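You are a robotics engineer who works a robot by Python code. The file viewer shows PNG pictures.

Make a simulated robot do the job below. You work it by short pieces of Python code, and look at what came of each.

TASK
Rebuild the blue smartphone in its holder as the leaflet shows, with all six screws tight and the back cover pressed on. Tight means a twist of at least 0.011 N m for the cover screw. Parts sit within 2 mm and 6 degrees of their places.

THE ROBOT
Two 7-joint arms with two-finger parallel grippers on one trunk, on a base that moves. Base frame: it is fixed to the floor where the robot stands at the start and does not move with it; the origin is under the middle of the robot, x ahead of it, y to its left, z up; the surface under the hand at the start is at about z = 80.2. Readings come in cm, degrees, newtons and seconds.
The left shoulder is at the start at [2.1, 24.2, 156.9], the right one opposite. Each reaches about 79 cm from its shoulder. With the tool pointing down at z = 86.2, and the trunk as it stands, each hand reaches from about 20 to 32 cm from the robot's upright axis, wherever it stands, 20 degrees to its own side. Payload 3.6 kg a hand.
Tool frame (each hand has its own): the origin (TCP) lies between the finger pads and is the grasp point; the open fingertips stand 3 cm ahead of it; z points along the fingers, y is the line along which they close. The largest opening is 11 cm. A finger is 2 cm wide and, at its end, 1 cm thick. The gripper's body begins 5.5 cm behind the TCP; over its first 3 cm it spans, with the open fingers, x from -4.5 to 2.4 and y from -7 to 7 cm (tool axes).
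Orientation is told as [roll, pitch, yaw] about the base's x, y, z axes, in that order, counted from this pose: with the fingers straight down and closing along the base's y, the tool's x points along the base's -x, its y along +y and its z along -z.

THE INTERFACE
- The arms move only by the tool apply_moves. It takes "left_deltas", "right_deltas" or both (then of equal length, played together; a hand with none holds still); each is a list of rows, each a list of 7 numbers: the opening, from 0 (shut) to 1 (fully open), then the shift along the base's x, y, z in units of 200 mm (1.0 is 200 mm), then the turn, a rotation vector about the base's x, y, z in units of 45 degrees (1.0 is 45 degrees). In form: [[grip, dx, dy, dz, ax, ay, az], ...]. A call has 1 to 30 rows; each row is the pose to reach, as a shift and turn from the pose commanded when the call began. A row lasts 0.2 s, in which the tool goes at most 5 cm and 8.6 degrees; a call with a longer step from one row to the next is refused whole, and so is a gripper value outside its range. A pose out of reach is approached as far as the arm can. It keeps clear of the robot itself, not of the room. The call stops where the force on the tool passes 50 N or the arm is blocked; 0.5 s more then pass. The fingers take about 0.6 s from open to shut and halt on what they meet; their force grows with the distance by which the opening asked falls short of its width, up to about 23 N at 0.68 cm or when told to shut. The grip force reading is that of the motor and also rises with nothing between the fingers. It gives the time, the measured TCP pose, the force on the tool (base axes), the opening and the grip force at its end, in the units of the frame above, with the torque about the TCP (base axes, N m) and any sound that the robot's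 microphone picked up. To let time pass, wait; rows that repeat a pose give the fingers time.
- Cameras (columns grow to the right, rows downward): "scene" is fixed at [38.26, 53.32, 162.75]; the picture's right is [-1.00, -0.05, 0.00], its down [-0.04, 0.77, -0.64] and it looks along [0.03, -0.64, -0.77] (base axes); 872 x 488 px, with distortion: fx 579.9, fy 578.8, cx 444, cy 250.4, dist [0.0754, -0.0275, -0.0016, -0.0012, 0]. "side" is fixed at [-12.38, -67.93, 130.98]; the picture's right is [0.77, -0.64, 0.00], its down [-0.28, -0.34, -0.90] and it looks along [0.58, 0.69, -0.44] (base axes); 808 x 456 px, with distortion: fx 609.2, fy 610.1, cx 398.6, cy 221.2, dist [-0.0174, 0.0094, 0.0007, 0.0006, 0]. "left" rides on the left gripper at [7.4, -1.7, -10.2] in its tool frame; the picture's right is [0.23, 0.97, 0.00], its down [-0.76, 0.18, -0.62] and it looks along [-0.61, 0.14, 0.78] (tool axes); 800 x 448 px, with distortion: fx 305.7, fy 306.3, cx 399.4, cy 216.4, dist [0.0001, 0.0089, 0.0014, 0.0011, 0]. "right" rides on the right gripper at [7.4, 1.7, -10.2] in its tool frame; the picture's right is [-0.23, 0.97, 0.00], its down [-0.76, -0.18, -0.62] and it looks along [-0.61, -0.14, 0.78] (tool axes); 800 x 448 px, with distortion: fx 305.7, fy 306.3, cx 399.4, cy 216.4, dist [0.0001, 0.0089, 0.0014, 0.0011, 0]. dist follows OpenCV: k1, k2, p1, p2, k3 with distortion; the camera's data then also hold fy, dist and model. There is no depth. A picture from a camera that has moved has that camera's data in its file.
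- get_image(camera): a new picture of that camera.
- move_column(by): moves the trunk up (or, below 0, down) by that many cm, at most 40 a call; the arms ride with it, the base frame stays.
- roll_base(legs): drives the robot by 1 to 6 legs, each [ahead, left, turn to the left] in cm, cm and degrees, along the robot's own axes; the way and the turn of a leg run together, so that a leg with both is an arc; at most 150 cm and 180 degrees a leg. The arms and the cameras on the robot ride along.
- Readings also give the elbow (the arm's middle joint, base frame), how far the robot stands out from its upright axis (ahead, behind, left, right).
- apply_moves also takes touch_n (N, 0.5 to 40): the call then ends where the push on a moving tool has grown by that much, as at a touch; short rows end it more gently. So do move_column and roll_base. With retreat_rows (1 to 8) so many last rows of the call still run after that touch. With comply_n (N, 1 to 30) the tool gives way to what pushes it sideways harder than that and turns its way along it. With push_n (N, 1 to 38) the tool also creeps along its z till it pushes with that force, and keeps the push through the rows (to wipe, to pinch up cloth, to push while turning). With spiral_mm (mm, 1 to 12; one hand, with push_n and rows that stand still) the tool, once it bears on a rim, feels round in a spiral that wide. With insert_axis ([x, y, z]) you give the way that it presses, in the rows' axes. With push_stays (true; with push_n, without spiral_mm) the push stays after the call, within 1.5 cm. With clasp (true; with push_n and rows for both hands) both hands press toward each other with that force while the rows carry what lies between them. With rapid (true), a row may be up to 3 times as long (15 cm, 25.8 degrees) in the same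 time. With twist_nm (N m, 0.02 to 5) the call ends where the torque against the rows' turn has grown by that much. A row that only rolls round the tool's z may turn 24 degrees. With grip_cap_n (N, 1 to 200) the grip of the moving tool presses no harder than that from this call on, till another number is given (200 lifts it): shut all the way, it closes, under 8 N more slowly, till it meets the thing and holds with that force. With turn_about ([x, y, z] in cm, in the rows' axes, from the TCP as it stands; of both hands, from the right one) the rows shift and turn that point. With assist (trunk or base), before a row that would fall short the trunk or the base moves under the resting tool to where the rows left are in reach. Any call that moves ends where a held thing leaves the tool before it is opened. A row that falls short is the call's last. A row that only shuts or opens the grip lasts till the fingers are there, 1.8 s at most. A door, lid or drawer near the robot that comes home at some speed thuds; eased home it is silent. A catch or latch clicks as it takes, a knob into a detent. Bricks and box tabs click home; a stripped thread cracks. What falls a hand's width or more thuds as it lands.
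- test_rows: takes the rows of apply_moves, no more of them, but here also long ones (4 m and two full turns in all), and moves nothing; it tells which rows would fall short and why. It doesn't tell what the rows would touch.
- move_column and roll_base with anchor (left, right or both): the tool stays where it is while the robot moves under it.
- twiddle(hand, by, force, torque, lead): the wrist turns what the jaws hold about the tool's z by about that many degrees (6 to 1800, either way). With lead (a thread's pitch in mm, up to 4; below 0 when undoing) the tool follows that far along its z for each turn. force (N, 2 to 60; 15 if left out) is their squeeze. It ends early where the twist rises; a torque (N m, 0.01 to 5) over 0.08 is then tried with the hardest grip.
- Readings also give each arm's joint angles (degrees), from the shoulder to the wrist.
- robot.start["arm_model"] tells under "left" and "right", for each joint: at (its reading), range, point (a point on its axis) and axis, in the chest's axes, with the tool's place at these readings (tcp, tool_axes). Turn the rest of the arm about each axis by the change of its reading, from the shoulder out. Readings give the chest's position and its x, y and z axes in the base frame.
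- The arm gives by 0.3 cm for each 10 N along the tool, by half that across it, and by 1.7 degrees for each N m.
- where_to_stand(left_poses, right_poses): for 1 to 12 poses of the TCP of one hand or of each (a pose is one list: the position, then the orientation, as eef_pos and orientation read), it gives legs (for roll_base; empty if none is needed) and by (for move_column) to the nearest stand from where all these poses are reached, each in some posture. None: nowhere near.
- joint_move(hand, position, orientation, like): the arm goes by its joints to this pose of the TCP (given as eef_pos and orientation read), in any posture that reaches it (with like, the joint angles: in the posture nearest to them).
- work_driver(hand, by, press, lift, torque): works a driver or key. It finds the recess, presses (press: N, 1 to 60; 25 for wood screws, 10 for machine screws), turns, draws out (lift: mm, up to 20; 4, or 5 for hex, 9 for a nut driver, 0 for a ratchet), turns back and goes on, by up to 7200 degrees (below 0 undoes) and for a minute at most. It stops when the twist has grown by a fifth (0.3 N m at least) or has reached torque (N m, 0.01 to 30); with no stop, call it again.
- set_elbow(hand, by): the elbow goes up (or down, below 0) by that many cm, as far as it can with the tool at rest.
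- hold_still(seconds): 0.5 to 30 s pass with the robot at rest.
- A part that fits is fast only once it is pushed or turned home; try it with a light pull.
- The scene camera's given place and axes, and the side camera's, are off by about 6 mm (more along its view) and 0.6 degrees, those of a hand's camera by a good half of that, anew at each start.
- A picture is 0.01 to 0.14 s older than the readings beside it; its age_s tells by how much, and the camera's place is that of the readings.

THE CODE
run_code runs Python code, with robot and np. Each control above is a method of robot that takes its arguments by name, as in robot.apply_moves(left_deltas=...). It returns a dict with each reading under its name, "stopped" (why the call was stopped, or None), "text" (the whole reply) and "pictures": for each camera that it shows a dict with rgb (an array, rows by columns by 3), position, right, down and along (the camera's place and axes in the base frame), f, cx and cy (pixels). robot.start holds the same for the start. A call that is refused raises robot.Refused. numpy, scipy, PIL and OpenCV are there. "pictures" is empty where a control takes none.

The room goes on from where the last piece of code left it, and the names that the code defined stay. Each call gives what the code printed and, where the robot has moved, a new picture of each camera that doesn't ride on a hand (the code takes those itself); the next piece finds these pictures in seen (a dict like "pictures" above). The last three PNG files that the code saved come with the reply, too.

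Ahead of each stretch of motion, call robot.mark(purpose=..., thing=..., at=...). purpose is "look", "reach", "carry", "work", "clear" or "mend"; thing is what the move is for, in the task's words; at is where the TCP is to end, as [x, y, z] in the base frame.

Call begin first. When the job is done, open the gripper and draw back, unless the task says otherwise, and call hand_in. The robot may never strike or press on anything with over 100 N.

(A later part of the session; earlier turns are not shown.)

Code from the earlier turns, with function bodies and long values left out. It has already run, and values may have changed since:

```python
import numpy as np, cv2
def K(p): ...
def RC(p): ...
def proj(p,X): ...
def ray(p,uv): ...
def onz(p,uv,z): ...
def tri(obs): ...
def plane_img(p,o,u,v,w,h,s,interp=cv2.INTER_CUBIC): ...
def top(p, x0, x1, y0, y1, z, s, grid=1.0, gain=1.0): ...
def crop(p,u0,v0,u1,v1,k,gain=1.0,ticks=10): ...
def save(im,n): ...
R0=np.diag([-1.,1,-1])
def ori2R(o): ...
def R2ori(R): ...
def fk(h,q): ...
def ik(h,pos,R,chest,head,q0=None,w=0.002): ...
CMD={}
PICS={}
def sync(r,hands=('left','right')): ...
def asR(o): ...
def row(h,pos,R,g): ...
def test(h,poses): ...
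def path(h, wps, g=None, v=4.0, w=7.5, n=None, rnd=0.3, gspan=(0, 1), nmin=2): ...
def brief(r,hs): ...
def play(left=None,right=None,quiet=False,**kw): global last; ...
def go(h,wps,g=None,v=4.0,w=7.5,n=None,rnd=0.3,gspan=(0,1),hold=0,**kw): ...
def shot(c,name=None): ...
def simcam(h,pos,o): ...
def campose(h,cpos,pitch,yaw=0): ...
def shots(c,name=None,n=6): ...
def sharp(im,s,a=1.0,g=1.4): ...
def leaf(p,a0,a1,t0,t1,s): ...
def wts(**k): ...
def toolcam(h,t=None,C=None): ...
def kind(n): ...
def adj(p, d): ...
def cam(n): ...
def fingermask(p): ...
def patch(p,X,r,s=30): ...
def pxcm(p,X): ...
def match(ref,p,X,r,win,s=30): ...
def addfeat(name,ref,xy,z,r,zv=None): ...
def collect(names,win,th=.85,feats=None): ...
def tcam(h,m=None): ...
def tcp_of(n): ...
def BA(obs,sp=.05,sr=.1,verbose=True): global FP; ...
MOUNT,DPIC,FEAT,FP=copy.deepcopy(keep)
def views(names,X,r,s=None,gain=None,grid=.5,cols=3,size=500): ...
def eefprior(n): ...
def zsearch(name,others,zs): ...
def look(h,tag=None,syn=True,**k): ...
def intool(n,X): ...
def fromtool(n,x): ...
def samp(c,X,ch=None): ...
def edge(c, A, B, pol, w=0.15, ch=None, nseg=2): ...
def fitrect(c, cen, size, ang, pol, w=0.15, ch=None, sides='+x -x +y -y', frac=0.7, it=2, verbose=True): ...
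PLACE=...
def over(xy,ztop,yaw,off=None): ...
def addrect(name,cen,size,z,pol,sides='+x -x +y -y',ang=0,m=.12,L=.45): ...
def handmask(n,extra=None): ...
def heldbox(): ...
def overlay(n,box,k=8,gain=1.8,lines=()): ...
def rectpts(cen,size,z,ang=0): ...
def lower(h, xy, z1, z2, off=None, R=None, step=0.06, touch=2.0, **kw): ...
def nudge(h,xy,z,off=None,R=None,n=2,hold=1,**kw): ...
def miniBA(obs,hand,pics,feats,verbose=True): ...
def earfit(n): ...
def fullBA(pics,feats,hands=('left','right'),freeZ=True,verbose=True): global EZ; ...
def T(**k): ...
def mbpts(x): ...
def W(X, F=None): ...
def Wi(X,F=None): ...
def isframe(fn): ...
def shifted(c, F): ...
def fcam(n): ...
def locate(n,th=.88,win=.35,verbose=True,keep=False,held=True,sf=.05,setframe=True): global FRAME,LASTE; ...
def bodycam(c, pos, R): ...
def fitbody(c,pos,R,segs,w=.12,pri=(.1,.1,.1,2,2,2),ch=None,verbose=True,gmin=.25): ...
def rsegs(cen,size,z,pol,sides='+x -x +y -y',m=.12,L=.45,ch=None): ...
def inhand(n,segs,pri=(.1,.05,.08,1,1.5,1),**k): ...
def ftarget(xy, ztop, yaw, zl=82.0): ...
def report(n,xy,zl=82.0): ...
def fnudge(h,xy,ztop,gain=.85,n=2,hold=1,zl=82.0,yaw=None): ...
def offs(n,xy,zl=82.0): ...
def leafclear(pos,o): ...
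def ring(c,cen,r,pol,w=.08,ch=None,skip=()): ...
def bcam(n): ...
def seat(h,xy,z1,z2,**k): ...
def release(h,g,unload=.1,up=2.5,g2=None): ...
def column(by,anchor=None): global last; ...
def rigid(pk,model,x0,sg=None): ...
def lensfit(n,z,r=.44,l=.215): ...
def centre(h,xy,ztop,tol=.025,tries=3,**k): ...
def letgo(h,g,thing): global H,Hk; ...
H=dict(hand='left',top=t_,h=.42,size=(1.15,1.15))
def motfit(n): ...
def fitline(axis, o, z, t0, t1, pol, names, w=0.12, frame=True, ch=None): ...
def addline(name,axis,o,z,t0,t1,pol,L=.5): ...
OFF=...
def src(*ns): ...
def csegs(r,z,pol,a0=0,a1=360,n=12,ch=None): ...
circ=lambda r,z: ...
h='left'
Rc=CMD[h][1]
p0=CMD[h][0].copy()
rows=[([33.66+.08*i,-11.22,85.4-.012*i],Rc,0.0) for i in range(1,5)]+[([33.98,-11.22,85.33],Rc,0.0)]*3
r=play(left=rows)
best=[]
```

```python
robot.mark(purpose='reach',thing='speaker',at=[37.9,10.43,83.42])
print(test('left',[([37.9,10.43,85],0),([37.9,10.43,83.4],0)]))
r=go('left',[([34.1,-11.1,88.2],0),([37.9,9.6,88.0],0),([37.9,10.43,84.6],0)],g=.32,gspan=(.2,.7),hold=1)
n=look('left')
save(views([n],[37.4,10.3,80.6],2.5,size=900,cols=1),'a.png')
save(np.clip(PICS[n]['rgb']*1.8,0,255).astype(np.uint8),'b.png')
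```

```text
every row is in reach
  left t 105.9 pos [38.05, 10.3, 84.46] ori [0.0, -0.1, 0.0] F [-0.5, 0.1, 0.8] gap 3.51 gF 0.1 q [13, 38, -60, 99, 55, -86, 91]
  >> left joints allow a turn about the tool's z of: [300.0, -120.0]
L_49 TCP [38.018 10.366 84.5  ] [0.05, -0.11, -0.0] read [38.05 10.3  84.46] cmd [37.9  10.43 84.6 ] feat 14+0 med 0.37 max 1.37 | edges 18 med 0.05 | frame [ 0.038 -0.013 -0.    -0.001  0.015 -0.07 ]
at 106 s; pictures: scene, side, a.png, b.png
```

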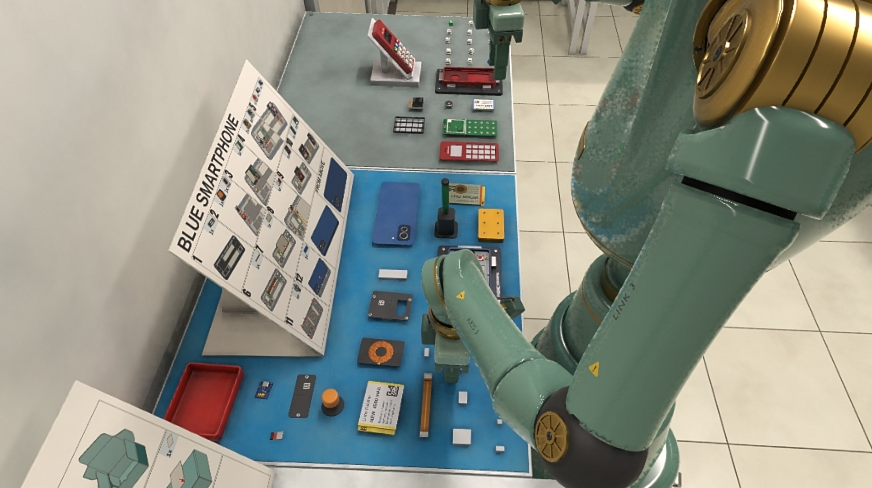

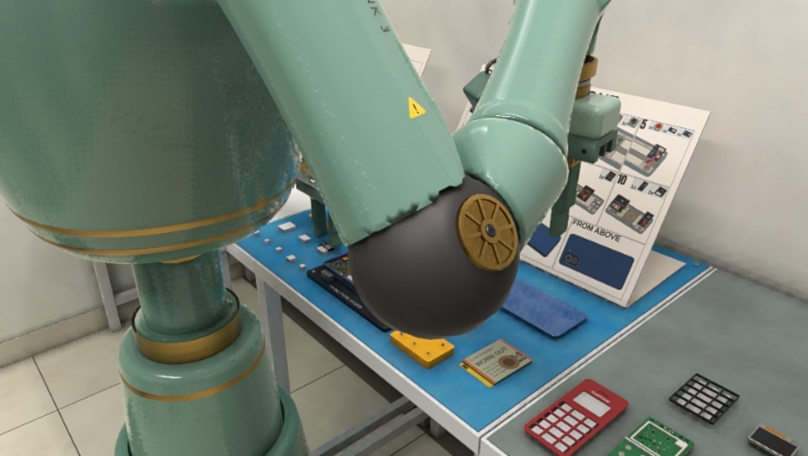

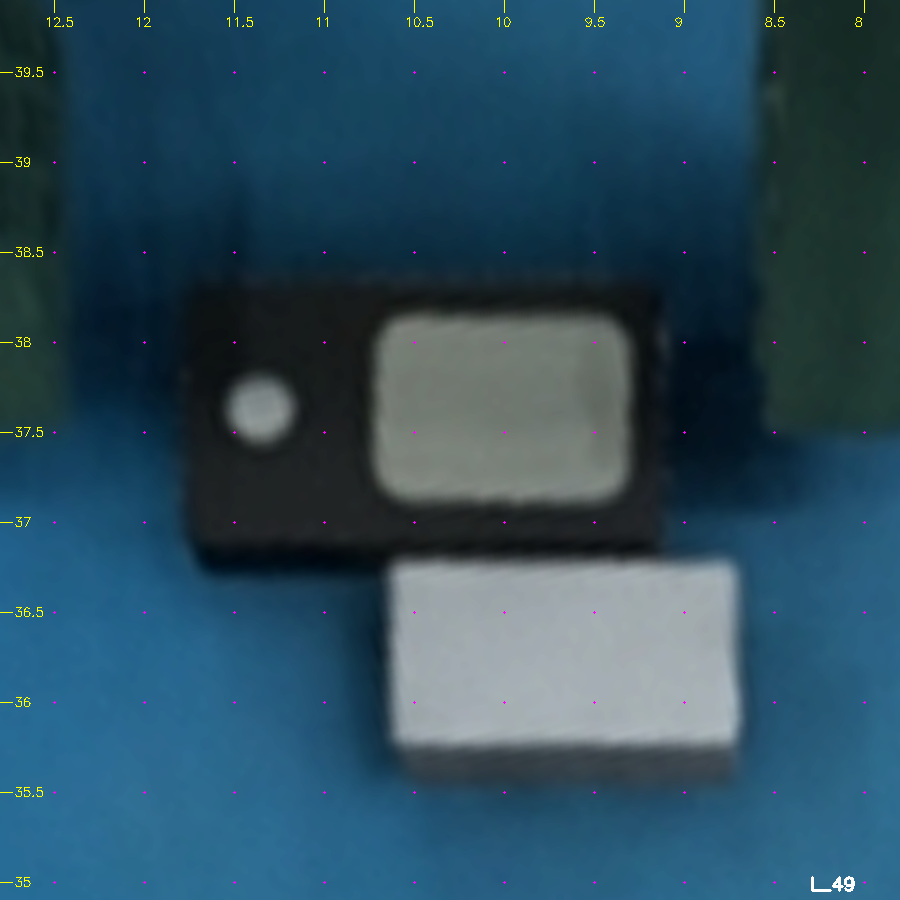

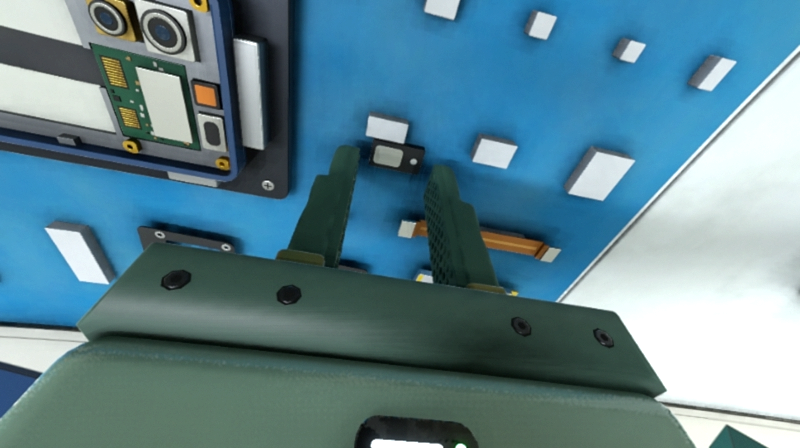

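```python
pk={}
for m in ['L_22','L_45','L_49']:
    c=cam(m); cen,sz,an=fitrect(c,[37.65,10.0,80.6],(1.05,1.42),0,-1,frac=.5); pk[m]=proj(c,cen)
    print('   dot',ring(c,[37.65,11.35,80.6],.19,-1))
print(T(**pk))
c=cam('L_49')
fitrect(c,[37.62,10.44,80.58],(1.45,2.65),0,1,ch=[0,0,1],sides='+x +y -y')
```

```text
rect [37.634  9.991 80.6  ] [1.026 1.436] -0.25 res 0.004
   dot (array([37.63282771, 11.34182131, 80.6       ]), np.float64(0.1737212639708107), np.float64(0.01114268720879803))
rect [37.677  9.983 80.6  ] [1.056 1.427] -0.23 res 0.004
   dot (array([37.68769737, 11.32440193, 80.6       ]), np.float64(0.17245810914003334), np.float64(0.01527103713746729))
rect [37.628 10.009 80.6  ] [1.023 1.415] -0.73 res 0.003
   dot (array([37.62534504, 11.35172981, 80.6       ]), np.float64(0.17069319885666737), np.float64(0.006164376582428792))
[37.63  9.99 80.62] [[0.2, 0.1], [0.1, -0.3], [-0.3, 0.2]]
[37.62900307  9.99348889 80.62054037]
rect [37.605 10.472 80.58 ] [1.45  2.609] -1.11 res 0.009
at 106 s; pictures: none, as the robot has not moved
```

```python
OFF|={'spk'}
r=go('left',[([37.85,10.45,83.46],-.4)],n=3,hold=1)
n=look('left')
```

```text
left t 106.8 pos [37.63, 10.34, 83.57] ori [0.0, 0.0, -0.5] F [-0.2, 0.7, 0.3] gap 3.51 gF 0.0 q [13, 38, -61, 97, 54, -84, 90]
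  >> left joints allow a turn about the tool's z of: [300.0, -120.0]
L_50 TCP [37.639 10.39  83.577] [0.0, -0.1, -0.49] read [37.63 10.34 83.57] cmd [37.85 10.45 83.46] feat 9+0 med 0.44 max 1.60 | edges 15 med 0.05 | frame [ 0.033 -0.013 -0.     0.001  0.007 -0.087]
at 107 s; pictures: scene, side
```

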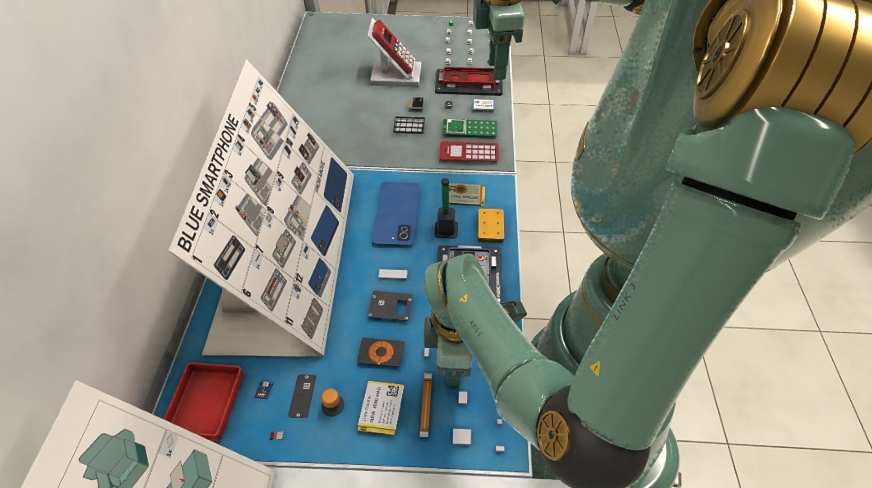

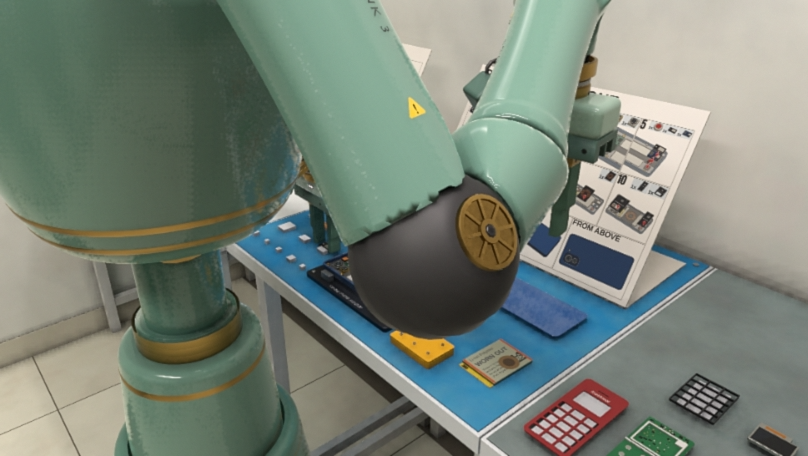

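```python
r=go('left',[([37.82,10.44,83.47],-.4)],n=2,hold=1)
n=look('left')
save(views([n],[37.4,10.3,80.6],2.5,size=900,cols=1),'a.png')
```

```text
left t 107.6 pos [37.99, 10.38, 83.52] ori [0.0, -0.1, -0.5] F [0.1, 0.9, -0.1] gap 3.51 gF 0.0 q [13, 37, -61, 97, 54, -84, 90]
  >> left joints allow a turn about the tool's z of: [300.0, -120.0]
L_51 TCP [37.885 10.462 83.447] [0.05, -0.04, -0.46] read [37.99 10.38 83.52] cmd [37.82 10.44 83.47] feat 9+0 med 0.60 max 1.29 | edges 13 med 0.07 | frame [ 0.043 -0.013 -0.    -0.     0.01  -0.09 ]
at 108 s; pictures: scene, side, a.png
```

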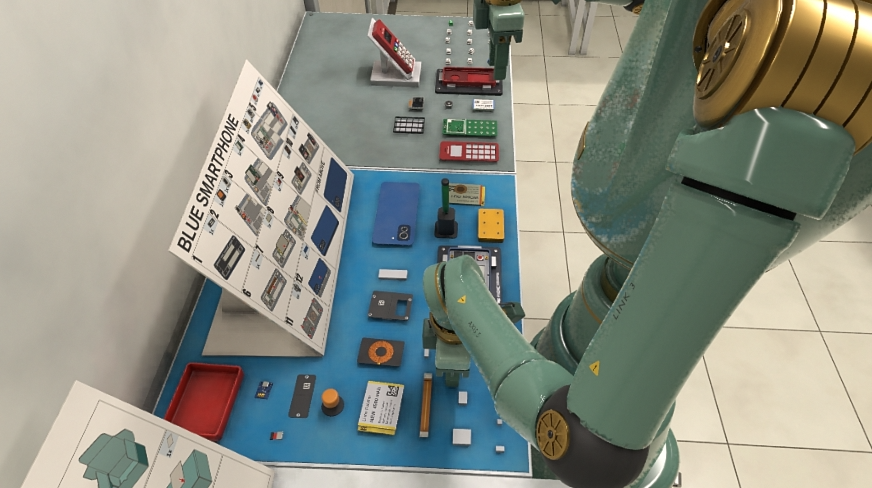

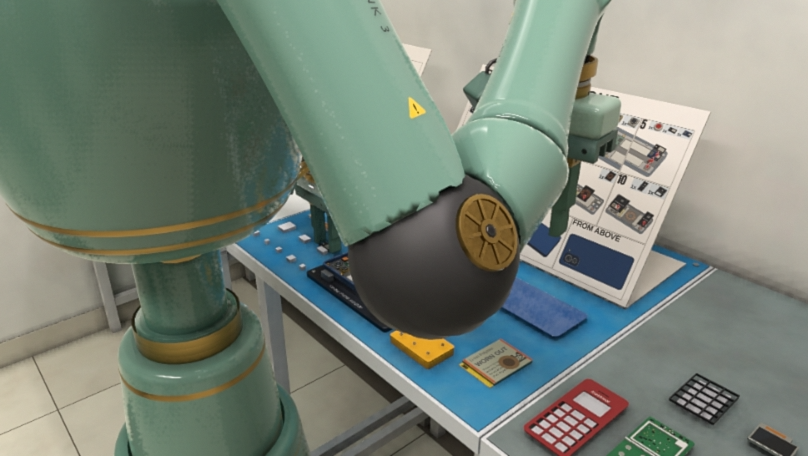

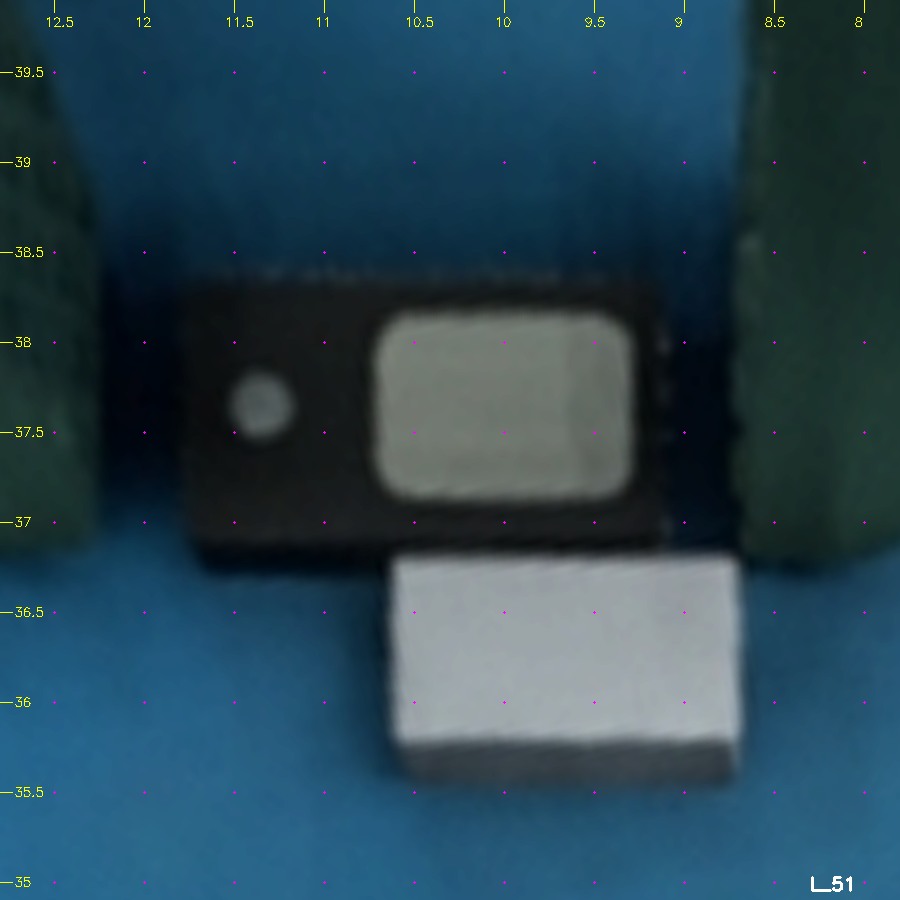

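```python
h='left'
r=play(left=[(CMD[h][0],CMD[h][1],0.0)],grip_cap_n=8)
n=look(h)
def spkfit(n,z=None):
    z=-H['top'][2] if z is None else z
    c=bcam(n); t=H['top']@R0; t[2]=z
    cen,sz,an=fitrect(c,t+[0,-.445,0],(1.03,1.425),0,-1,frac=.5); d=ring(c,t+[0,.9,0],.172,-1)
    print('  dot',d[0].round(3),round(d[1],3),'axis deg',np.degrees(np.arctan2(-(d[0]-cen)[0],(d[0]-cen)[1])).round(2),'len',np.linalg.norm(d[0]-cen).round(3))
    return cen+(d[0]-cen)/np.linalg.norm(d[0]-cen)*.445
print(R0)
H=dict(hand='left',top=intool(n,[37.63,10.44,80.62]),h=.48,size=(1.45,2.65)); print(H)
t=spkfit(n); print(t)
save(views([n],[37.4,10.3,80.6],2.5,size=900,cols=1),'a.png')
```

```text
left t 108.8 pos [38.04, 10.37, 83.52] ori [0.0, 0.0, -0.5] F [-0.3, -0.7, 0.0] gap 2.66 gF 6.9 q [13, 37, -61, 97, 54, -84, 90]
  >> left_mean force: [0.05, 0.04, 0.1]
  >> right_mean force: [-0.01, 0.02, -0.01]
  >> left joints allow a turn about the tool's z of: [300.0, -120.0]
L_52 TCP [37.955 10.454 83.461] [0.09, -0.06, -0.44] read [38.04 10.37 83.52] cmd [37.88 10.46 83.45] feat 8+0 med 0.43 max 1.55 | edges 13 med 0.06 | frame [ 0.056 -0.013  0.     0.     0.005 -0.099]
[[-1.  0.  0.]
 [ 0.  1.  0.]
 [ 0.  0. -1.]]
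{'hand': 'left', 'top': array([ 0.32785387, -0.02058262,  2.84062889]), 'h': 0.48, 'size': (1.45, 2.65)}
rect [-0.328 -0.441 -2.841] [1.025 1.418] 0.53 res 0.003
  dot [-0.343  0.907 -2.841] 0.17 axis deg 0.64 len 1.348
[-0.33246799  0.00436764 -2.84062889]
at 109 s; pictures: scene, side, a.png
```

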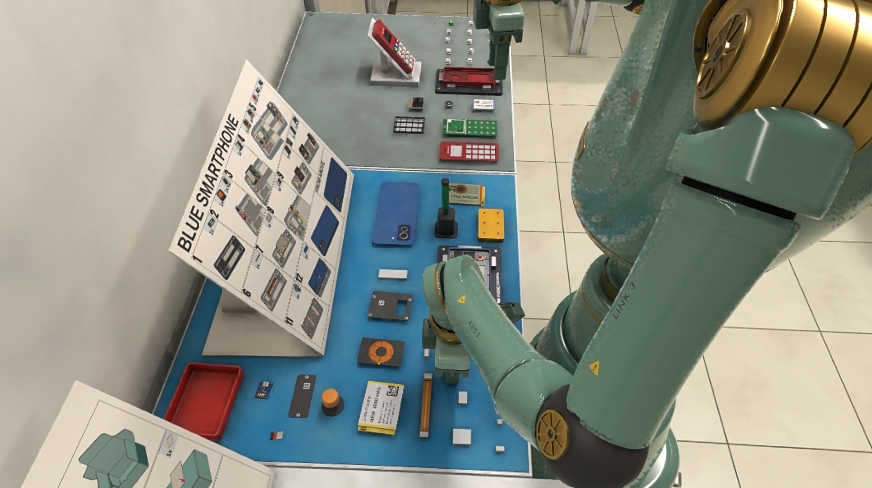

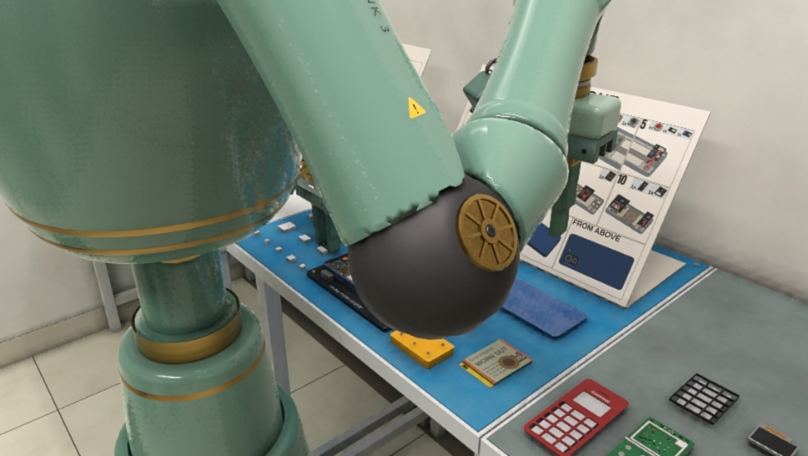

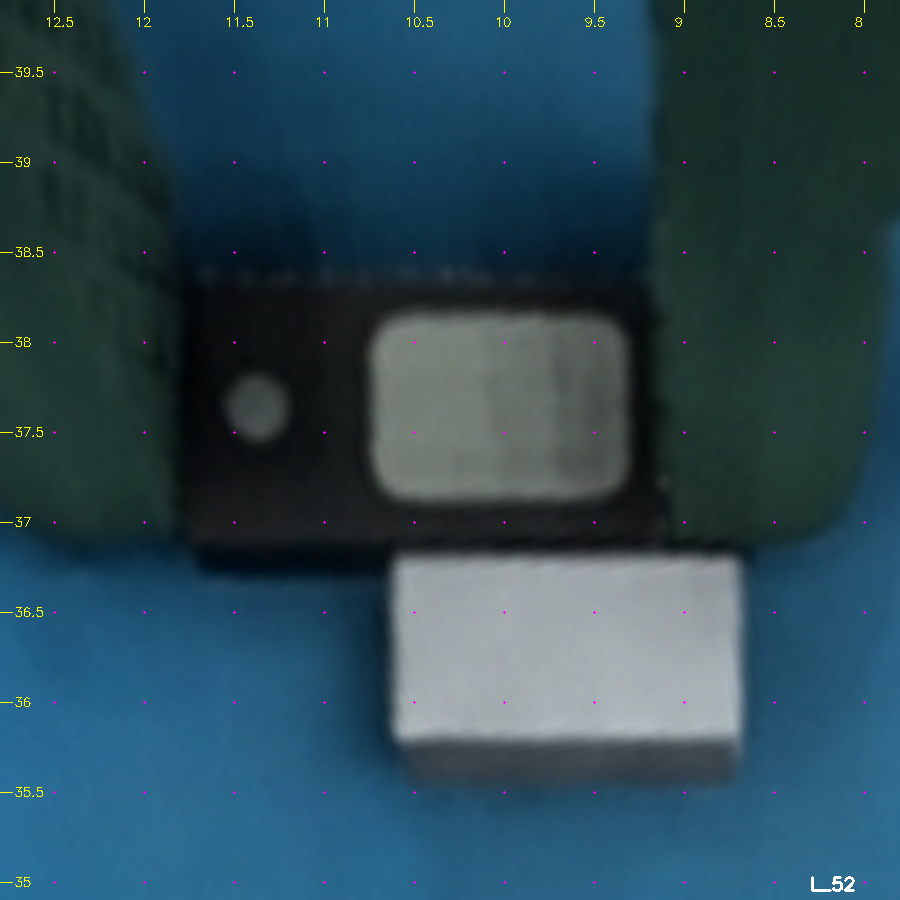

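```python
H['top']=t@R0; print(H)
tc=tcam('left')
for uv in [(152,243),(618,311)]:
    d=ray(tc,uv)[0]; s=(-5.5-tc['position'][2])/d[2]; print(tc['position']+d*s)
for uv in [(78,330),(665,390)]:
    d=ray(tc,uv)[0]; s=(2.4-tc['position'][0])/d[0]; print(tc['position']+d*s)
c=cam('0side'); uv=proj(c,[40.48,-19.08,88]); print(uv)
u,v=uv.astype(int); save(crop(PICS['0side'],u-50,v-60,u+50,v+70,7),'a.png')
c=cam('R_11'); uv=proj(c,[[40.48,-19.08,82],[40.48,-19.08,92.96]]); print(uv,c['position']); save(PICS['R_11']['rgb'],'b.png')
c=cam('0scene'); uv=proj(c,[40.48,-19.08,87]); print(uv)
u,v=uv.astype(int); save(crop(PICS['0scene'],u-40,v-45,u+40,v+45,10),'c.png')
```

```text
{'hand': 'left', 'top': array([0.33246799, 0.00436764, 2.84062889]), 'h': 0.48, 'size': (1.45, 2.65)}
[ 2.20210041 -5.52051958 -5.5       ]
[ 2.28185185  5.60715351 -5.5       ]
[ 2.4        -5.30399159 -7.54774659]
[ 2.4         5.32416916 -7.46419886]
[463.54334363 269.66573879]
[[534.02907491 296.71945516]
 [616.6081211  489.31025672]] [ 21.75521245 -30.58802828  96.38680646]
[444.21237738 205.37196846]
at 109 s; pictures: a.png, b.png, c.png
```

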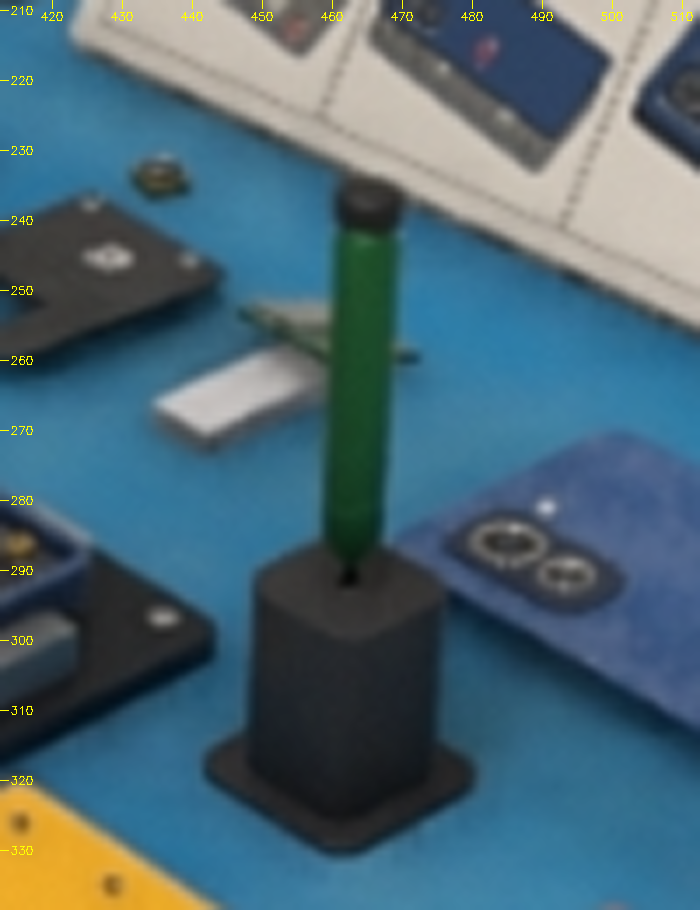

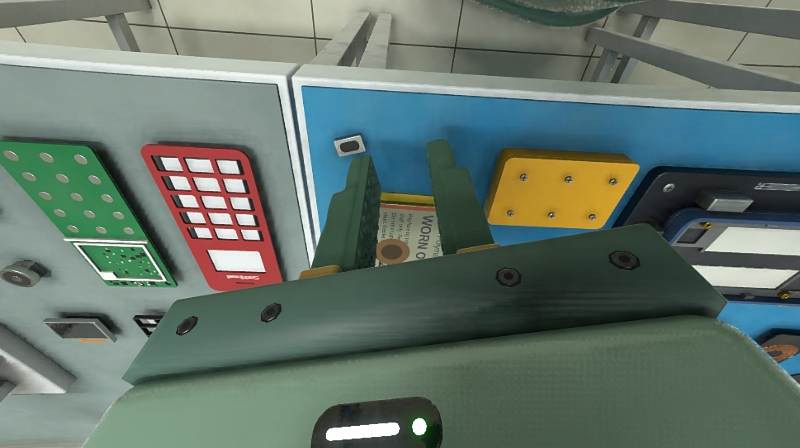

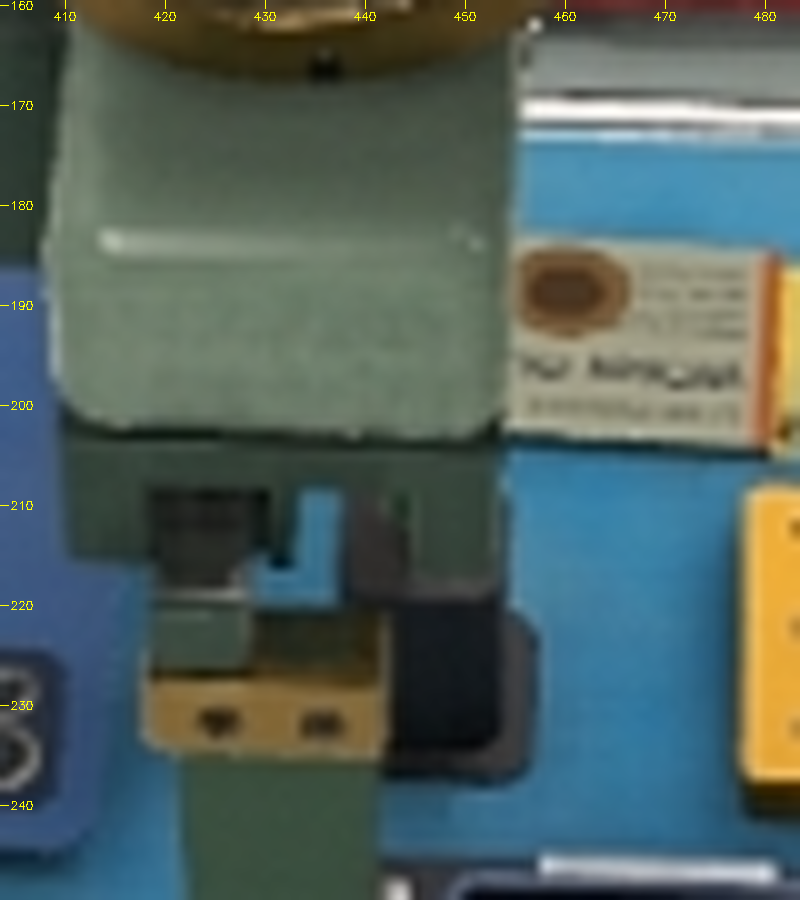

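```python
xy=PLACE['spk']; print(xy)
tp=ftarget(xy,83.25,-.3); print(tp)
robot.mark(purpose='carry',thing='speaker',at=[37.98,-11.19,85.72])
p0=CMD['left'][0]
r=go('left',[(p0+[0.05,0,4.3],None),(tp[0]+[0,.6,1.6],tp[1]),(tp[0],tp[1])],hold=1)
n=look('left'); print(spkfit(n)@R0); report(n,xy)
save(np.clip(PICS[n]['rgb']*1.8,0,255).astype(np.uint8),'b.png')
save(top(fcam(n),31.5,40,-13.5,-8,82.06,130,gain=1.8,grid=.5),'a.png')
```

```text
(37.645, -11.18)
(array([ 38.02320592, -11.20283818,  86.09047574]), array([[-0.99997574,  0.00696519, -0.000082  ],
       [ 0.00696519,  0.99997574,  0.00000134],
       [ 0.00008201,  0.00000076, -1.        ]]))
  left t 111.2 pos [38.17, -11.28, 86.08] ori [-0.1, 0.1, -0.5] F [0.4, 0.4, -0.4] gap 2.66 gF 6.2 q [25, 4, -66, 76, 54, -99, 103]
  >> left joints allow a turn about the tool's z of: [290.0, -80.0]
L_53 TCP [ 38.026 -11.2    86.075] [-0.04, 0.11, -0.41] read [ 38.17 -11.28  86.08] cmd [ 38.02 -11.2   86.09] feat 11+3 med 0.41 max 1.00 | edges 83 med 0.04 | frame [ 0.037  0.012  0.001  0.003 -0.001 -0.042]
rect [-0.33  -0.441 -2.841] [1.027 1.418] 0.4 res 0.002
  dot [-0.344  0.906 -2.841] 0.168 axis deg 0.62 len 1.347
[0.3347445  0.00413073 2.84062889]
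part top (frame) [ 37.656 -11.206  83.234] off [ 0.011 -0.026] ori (frame) [-0.05  0.11 -0.37]
at 111 s; pictures: scene, side, b.png, a.png
```

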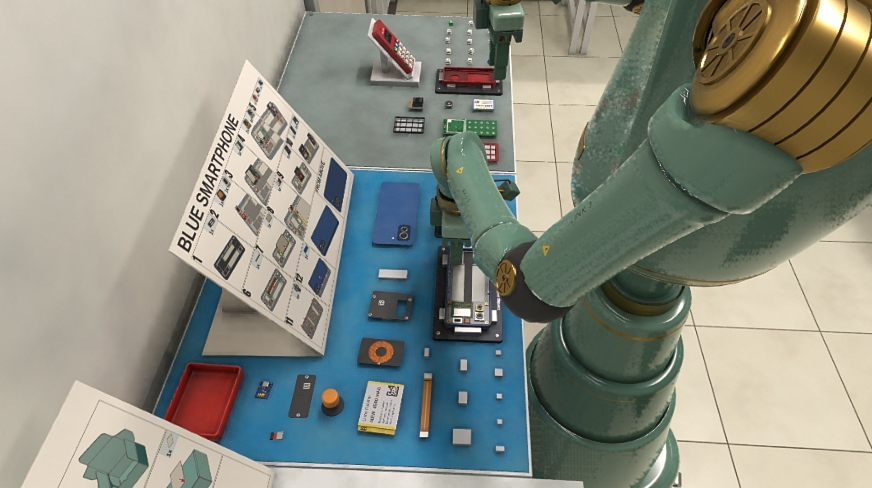

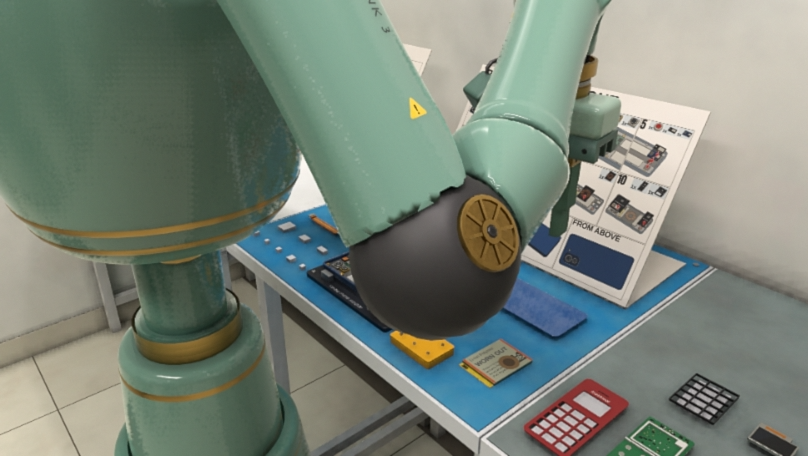

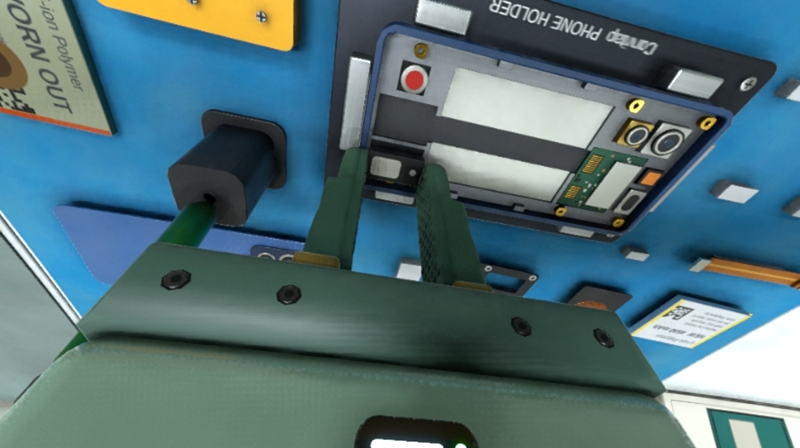

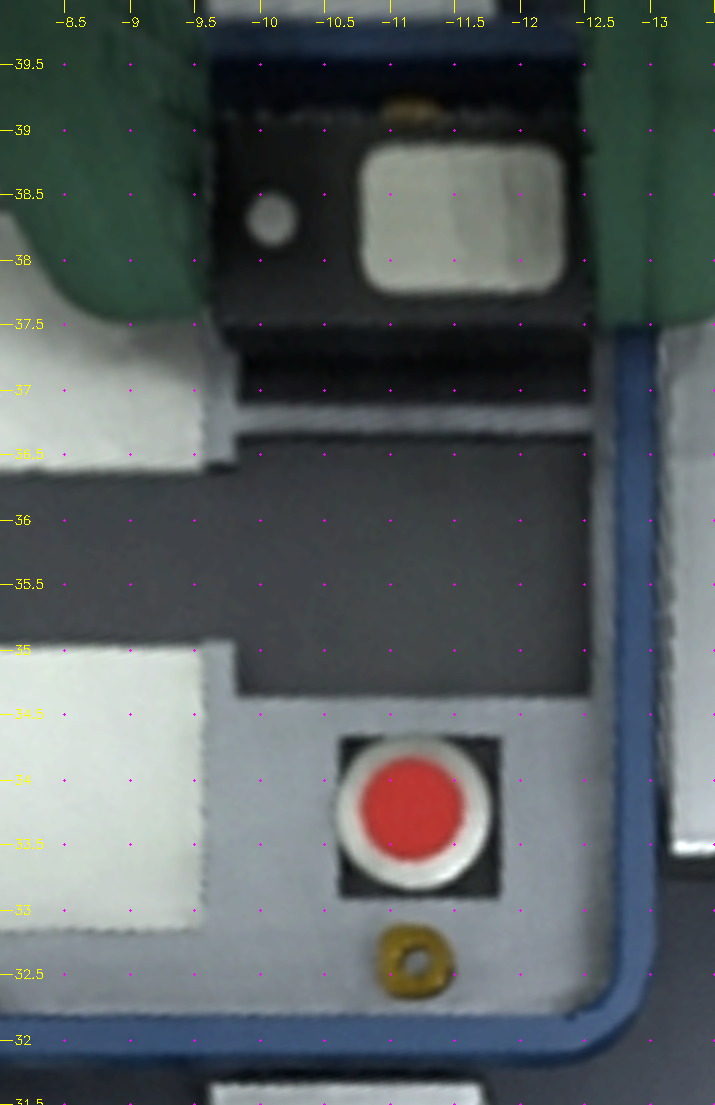

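```python
print(ring(fcam(n),[33.71,-11.2,82.31],.395,1,ch=[0,1,0]))
H['top']=np.array([.334,.004,2.841])
n,ok=centre('left',xy,82.88); print(n,ok)
save(top(fcam(n),35.5,40,-13.5,-8.5,82.06,160,gain=2.5,grid=.5),'a.png')
```

```text
(array([ 33.71025454, -11.19606536,  82.31      ]), np.float64(0.38971086151936396), np.float64(0.008855211989362543))
delta [-0.007  0.021 -0.353]
  left t 112.2 pos [38.09, -11.23, 85.69] ori [-0.2, 0.0, -0.4] F [-0.2, 0.4, -0.6] gap 2.66 gF 5.6 q [25, 4, -66, 75, 53, -98, 102]
  >> left joints allow a turn about the tool's z of: [290.0, -80.0]
L_54 TCP [ 37.971 -11.144  85.774] [-0.17, 0.01, -0.36] read [ 38.09 -11.23  85.69] cmd [ 38.02 -11.18  85.72] feat 11+4 med 0.37 max 1.35 | edges 79 med 0.05 | frame [ 0.034  0.012  0.001  0.001 -0.025 -0.011]
part top (frame) [ 37.603 -11.157  82.932] off [-0.042  0.023] ori (frame) [-0.17  0.04 -0.35]
delta [ 0.034 -0.018 -0.067]
  left t 112.8 pos [38.1, -11.24, 85.7] ori [-0.2, 0.0, -0.4] F [0.0, -0.8, -0.2] gap 2.66 gF 5.9 q [25, 4, -66, 75, 53, -98, 102]
  >> left joints allow a turn about the tool's z of: [290.0, -80.0]
L_55 TCP [ 37.997 -11.152  85.782] [-0.17, -0.0, -0.36] read [ 38.1  -11.24  85.7 ] cmd [ 38.   -11.16  85.71] feat 11+3 med 0.35 max 0.88 | edges 79 med 0.05 | frame [ 0.034  0.012  0.001  0.002 -0.021 -0.004]
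part top (frame) [ 37.63  -11.167  82.94 ] off [-0.015  0.013] ori (frame) [-0.18  0.02 -0.35]
L_55 True
at 113 s; pictures: scene, side, a.png
```

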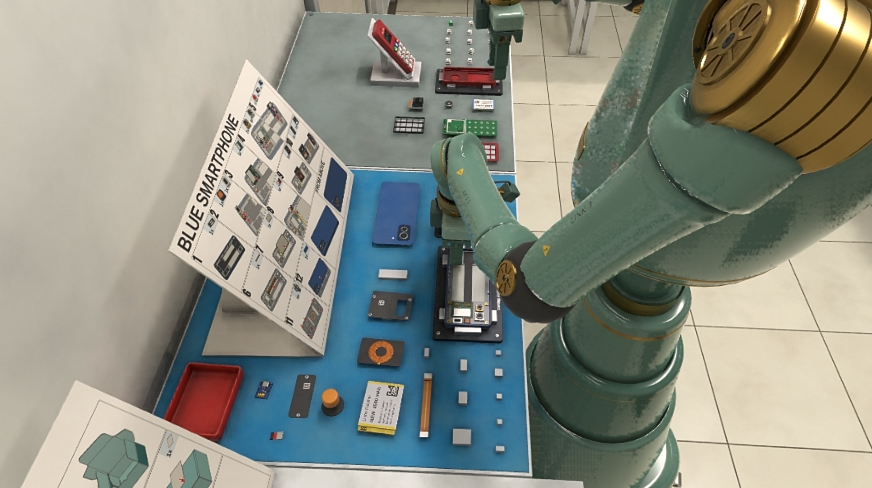

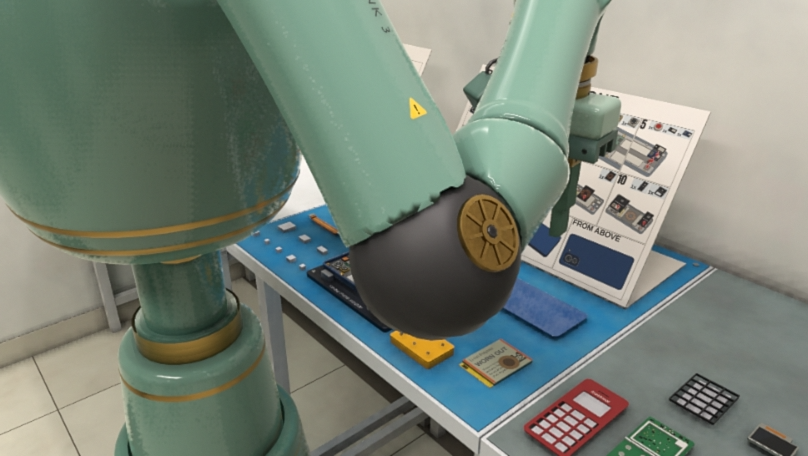

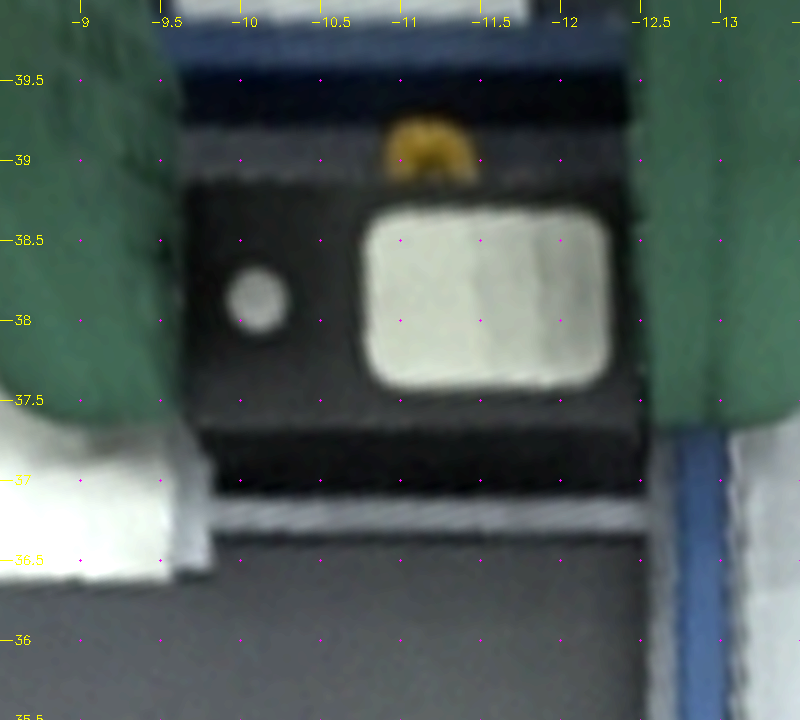

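```python
letgo('left',.275,'speaker')
OFF|={'e_spk'}
n=look('left')
c=fcam(n)
for z in (82.37,82.45):
    cen,sz,an=fitrect(c,[37.645,-11.625,z],(1.03,1.425),0,-1,frac=.5); print(ring(c,[37.645,-10.28,z],.172,-1))
save(top(fcam(n),35.5,40,-13.5,-8.5,82.37,160,gain=2.5,grid=.5),'a.png')
```

```text
left t 113.4 pos [38.08, -11.25, 85.64] ori [-0.2, 0.0, -0.4] F [-0.3, -0.7, -0.8] gap 3.04 gF 0.1 q [25, 4, -66, 75, 53, -98, 102]
  >> left_mean force: [0.35, 0.06, 0.02]
  >> right_mean force: [-0.04, -0.1, -0.17]
  >> left joints allow a turn about the tool's z of: [290.0, -80.0]
L_56 TCP [ 37.977 -11.166  85.721] [-0.15, 0.02, -0.36] read [ 38.08 -11.25  85.64] cmd [ 38.   -11.15  85.78] feat 11+3 med 0.32 max 0.97 | edges 80 med 0.04 | frame [ 0.035  0.01   0.001 -0.001 -0.028 -0.006]
rect [ 37.592 -11.648  82.37 ] [1.019 1.413] -0.17 res 0.002
(array([ 37.5819963 , -10.31117053,  82.37      ]), np.float64(0.16390959129316884), np.float64(0.004341940778696163))
rect [ 37.548 -11.653  82.45 ] [1.013 1.404] -0.17 res 0.002
(array([ 37.5385446 , -10.32477687,  82.45      ]), np.float64(0.1629416251929254), np.float64(0.004291600275231942))
at 113 s; pictures: scene, side, a.png
```

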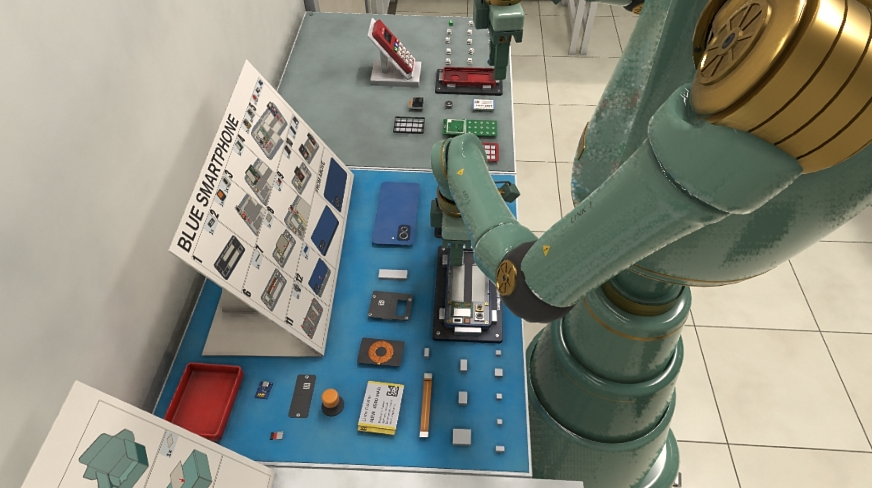

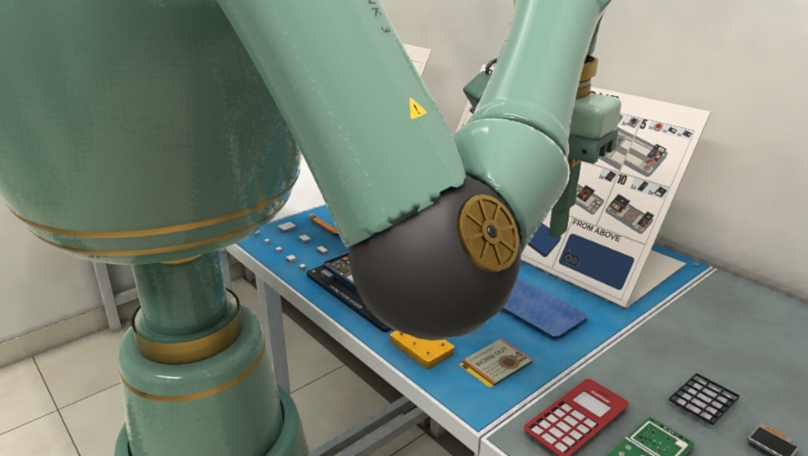

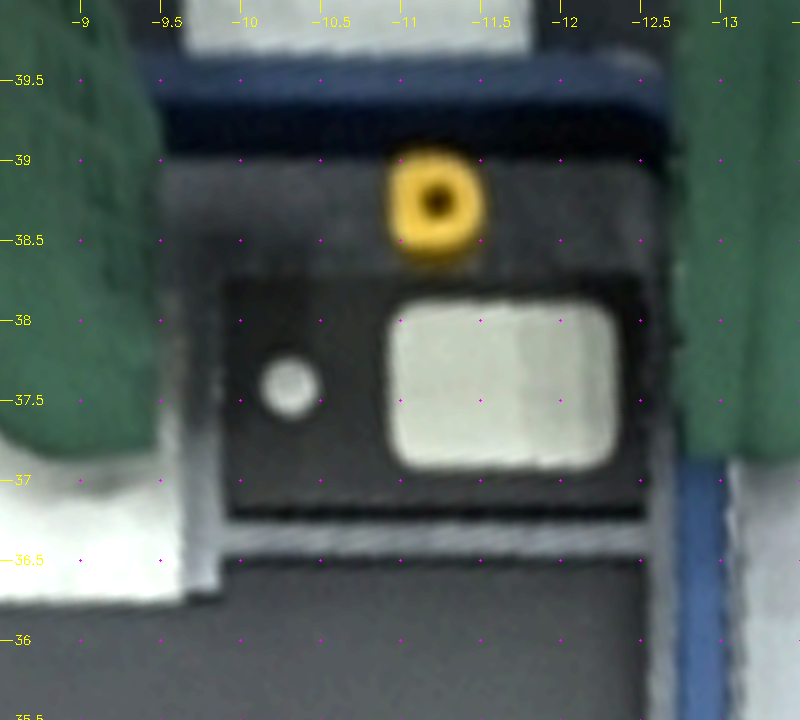

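```python
def bestviews(X,k=8):
    best=[]; X=np.array(X,float)
    for n in PICS:
        try: c=cam(n)
        except Exception as e: continue
        uv=proj(c,X); HH,WW=PICS[n]['rgb'].shape[:2]
        if 10<uv[0]<WW-10 and 10<uv[1]<HH-10 and (X-c['position'])@c['along']>0:
            if kind(n) in('left','right') and 'gap' in PICS[n] and handmask(n)[int(uv[1]),int(uv[0])]: continue
            best.append((round(float(pxcm(c,X)),1),n))
    best.sort(reverse=True); return best[:k]
shots('scene','S5',4); shots('side','D5',4)
b=bestviews([66.3,14.5,80.3],12); print(b)
save(top(cam('S5'),38,78,-2,26,80.3,36,grid=2),'a.png')
save(views([x[1] for x in b[:6]],[65,16,80.3],8,grid=2),'b.png')
print(test('left',[([66.3,14.5,86],-90),([66.3,14.5,83.2],-90)]))
print(wts(left_poses=[[66.3,14.5,83.2,0,0,-90],[35.65,-11.2,85.3,0,0,-90],[41.7,16.6,84,0,0,-90],[62.2,21.2,83.2,0,0,0]]))
print(leafclear([66.3,14.5,83.2],-90),leafclear([66.3,14.5,88],-90),leafclear([66.3,14.5,83.2],0))
```

```text
[(10.6, 'L_30'), (6.3, 'S5'), (6.3, 'S4'), (6.3, 'S3'), (6.3, 'S2'), (6.3, 'S1'), (6.3, '0scene'), (6.1, '0right'), (4.9, '0left'), (3.1, 'D5'), (3.1, 'D4'), (3.1, 'D3')]
left hand would fall short: row 1, 2 (row 1: the arm is stretched; short by 2.6 cm and 6.0 degrees; the last pose is in reach with the trunk moved by -15.0 cm; with assist the robot looks for a place from which the rows are in reach)
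{'left_poses': [[66.3, 14.5, 83.2, 0, 0, -90], [35.65, -11.2, 85.3, 0, 0, -90], [41.7, 16.6, 84, 0, 0, -90], [62.2, 21.2, 83.2, 0, 0, 0]]} 
   -> legs: [] by: -20.0
None
0.65 1.08 -6.39
at 113 s; pictures: scene, side, a.png, b.png
```

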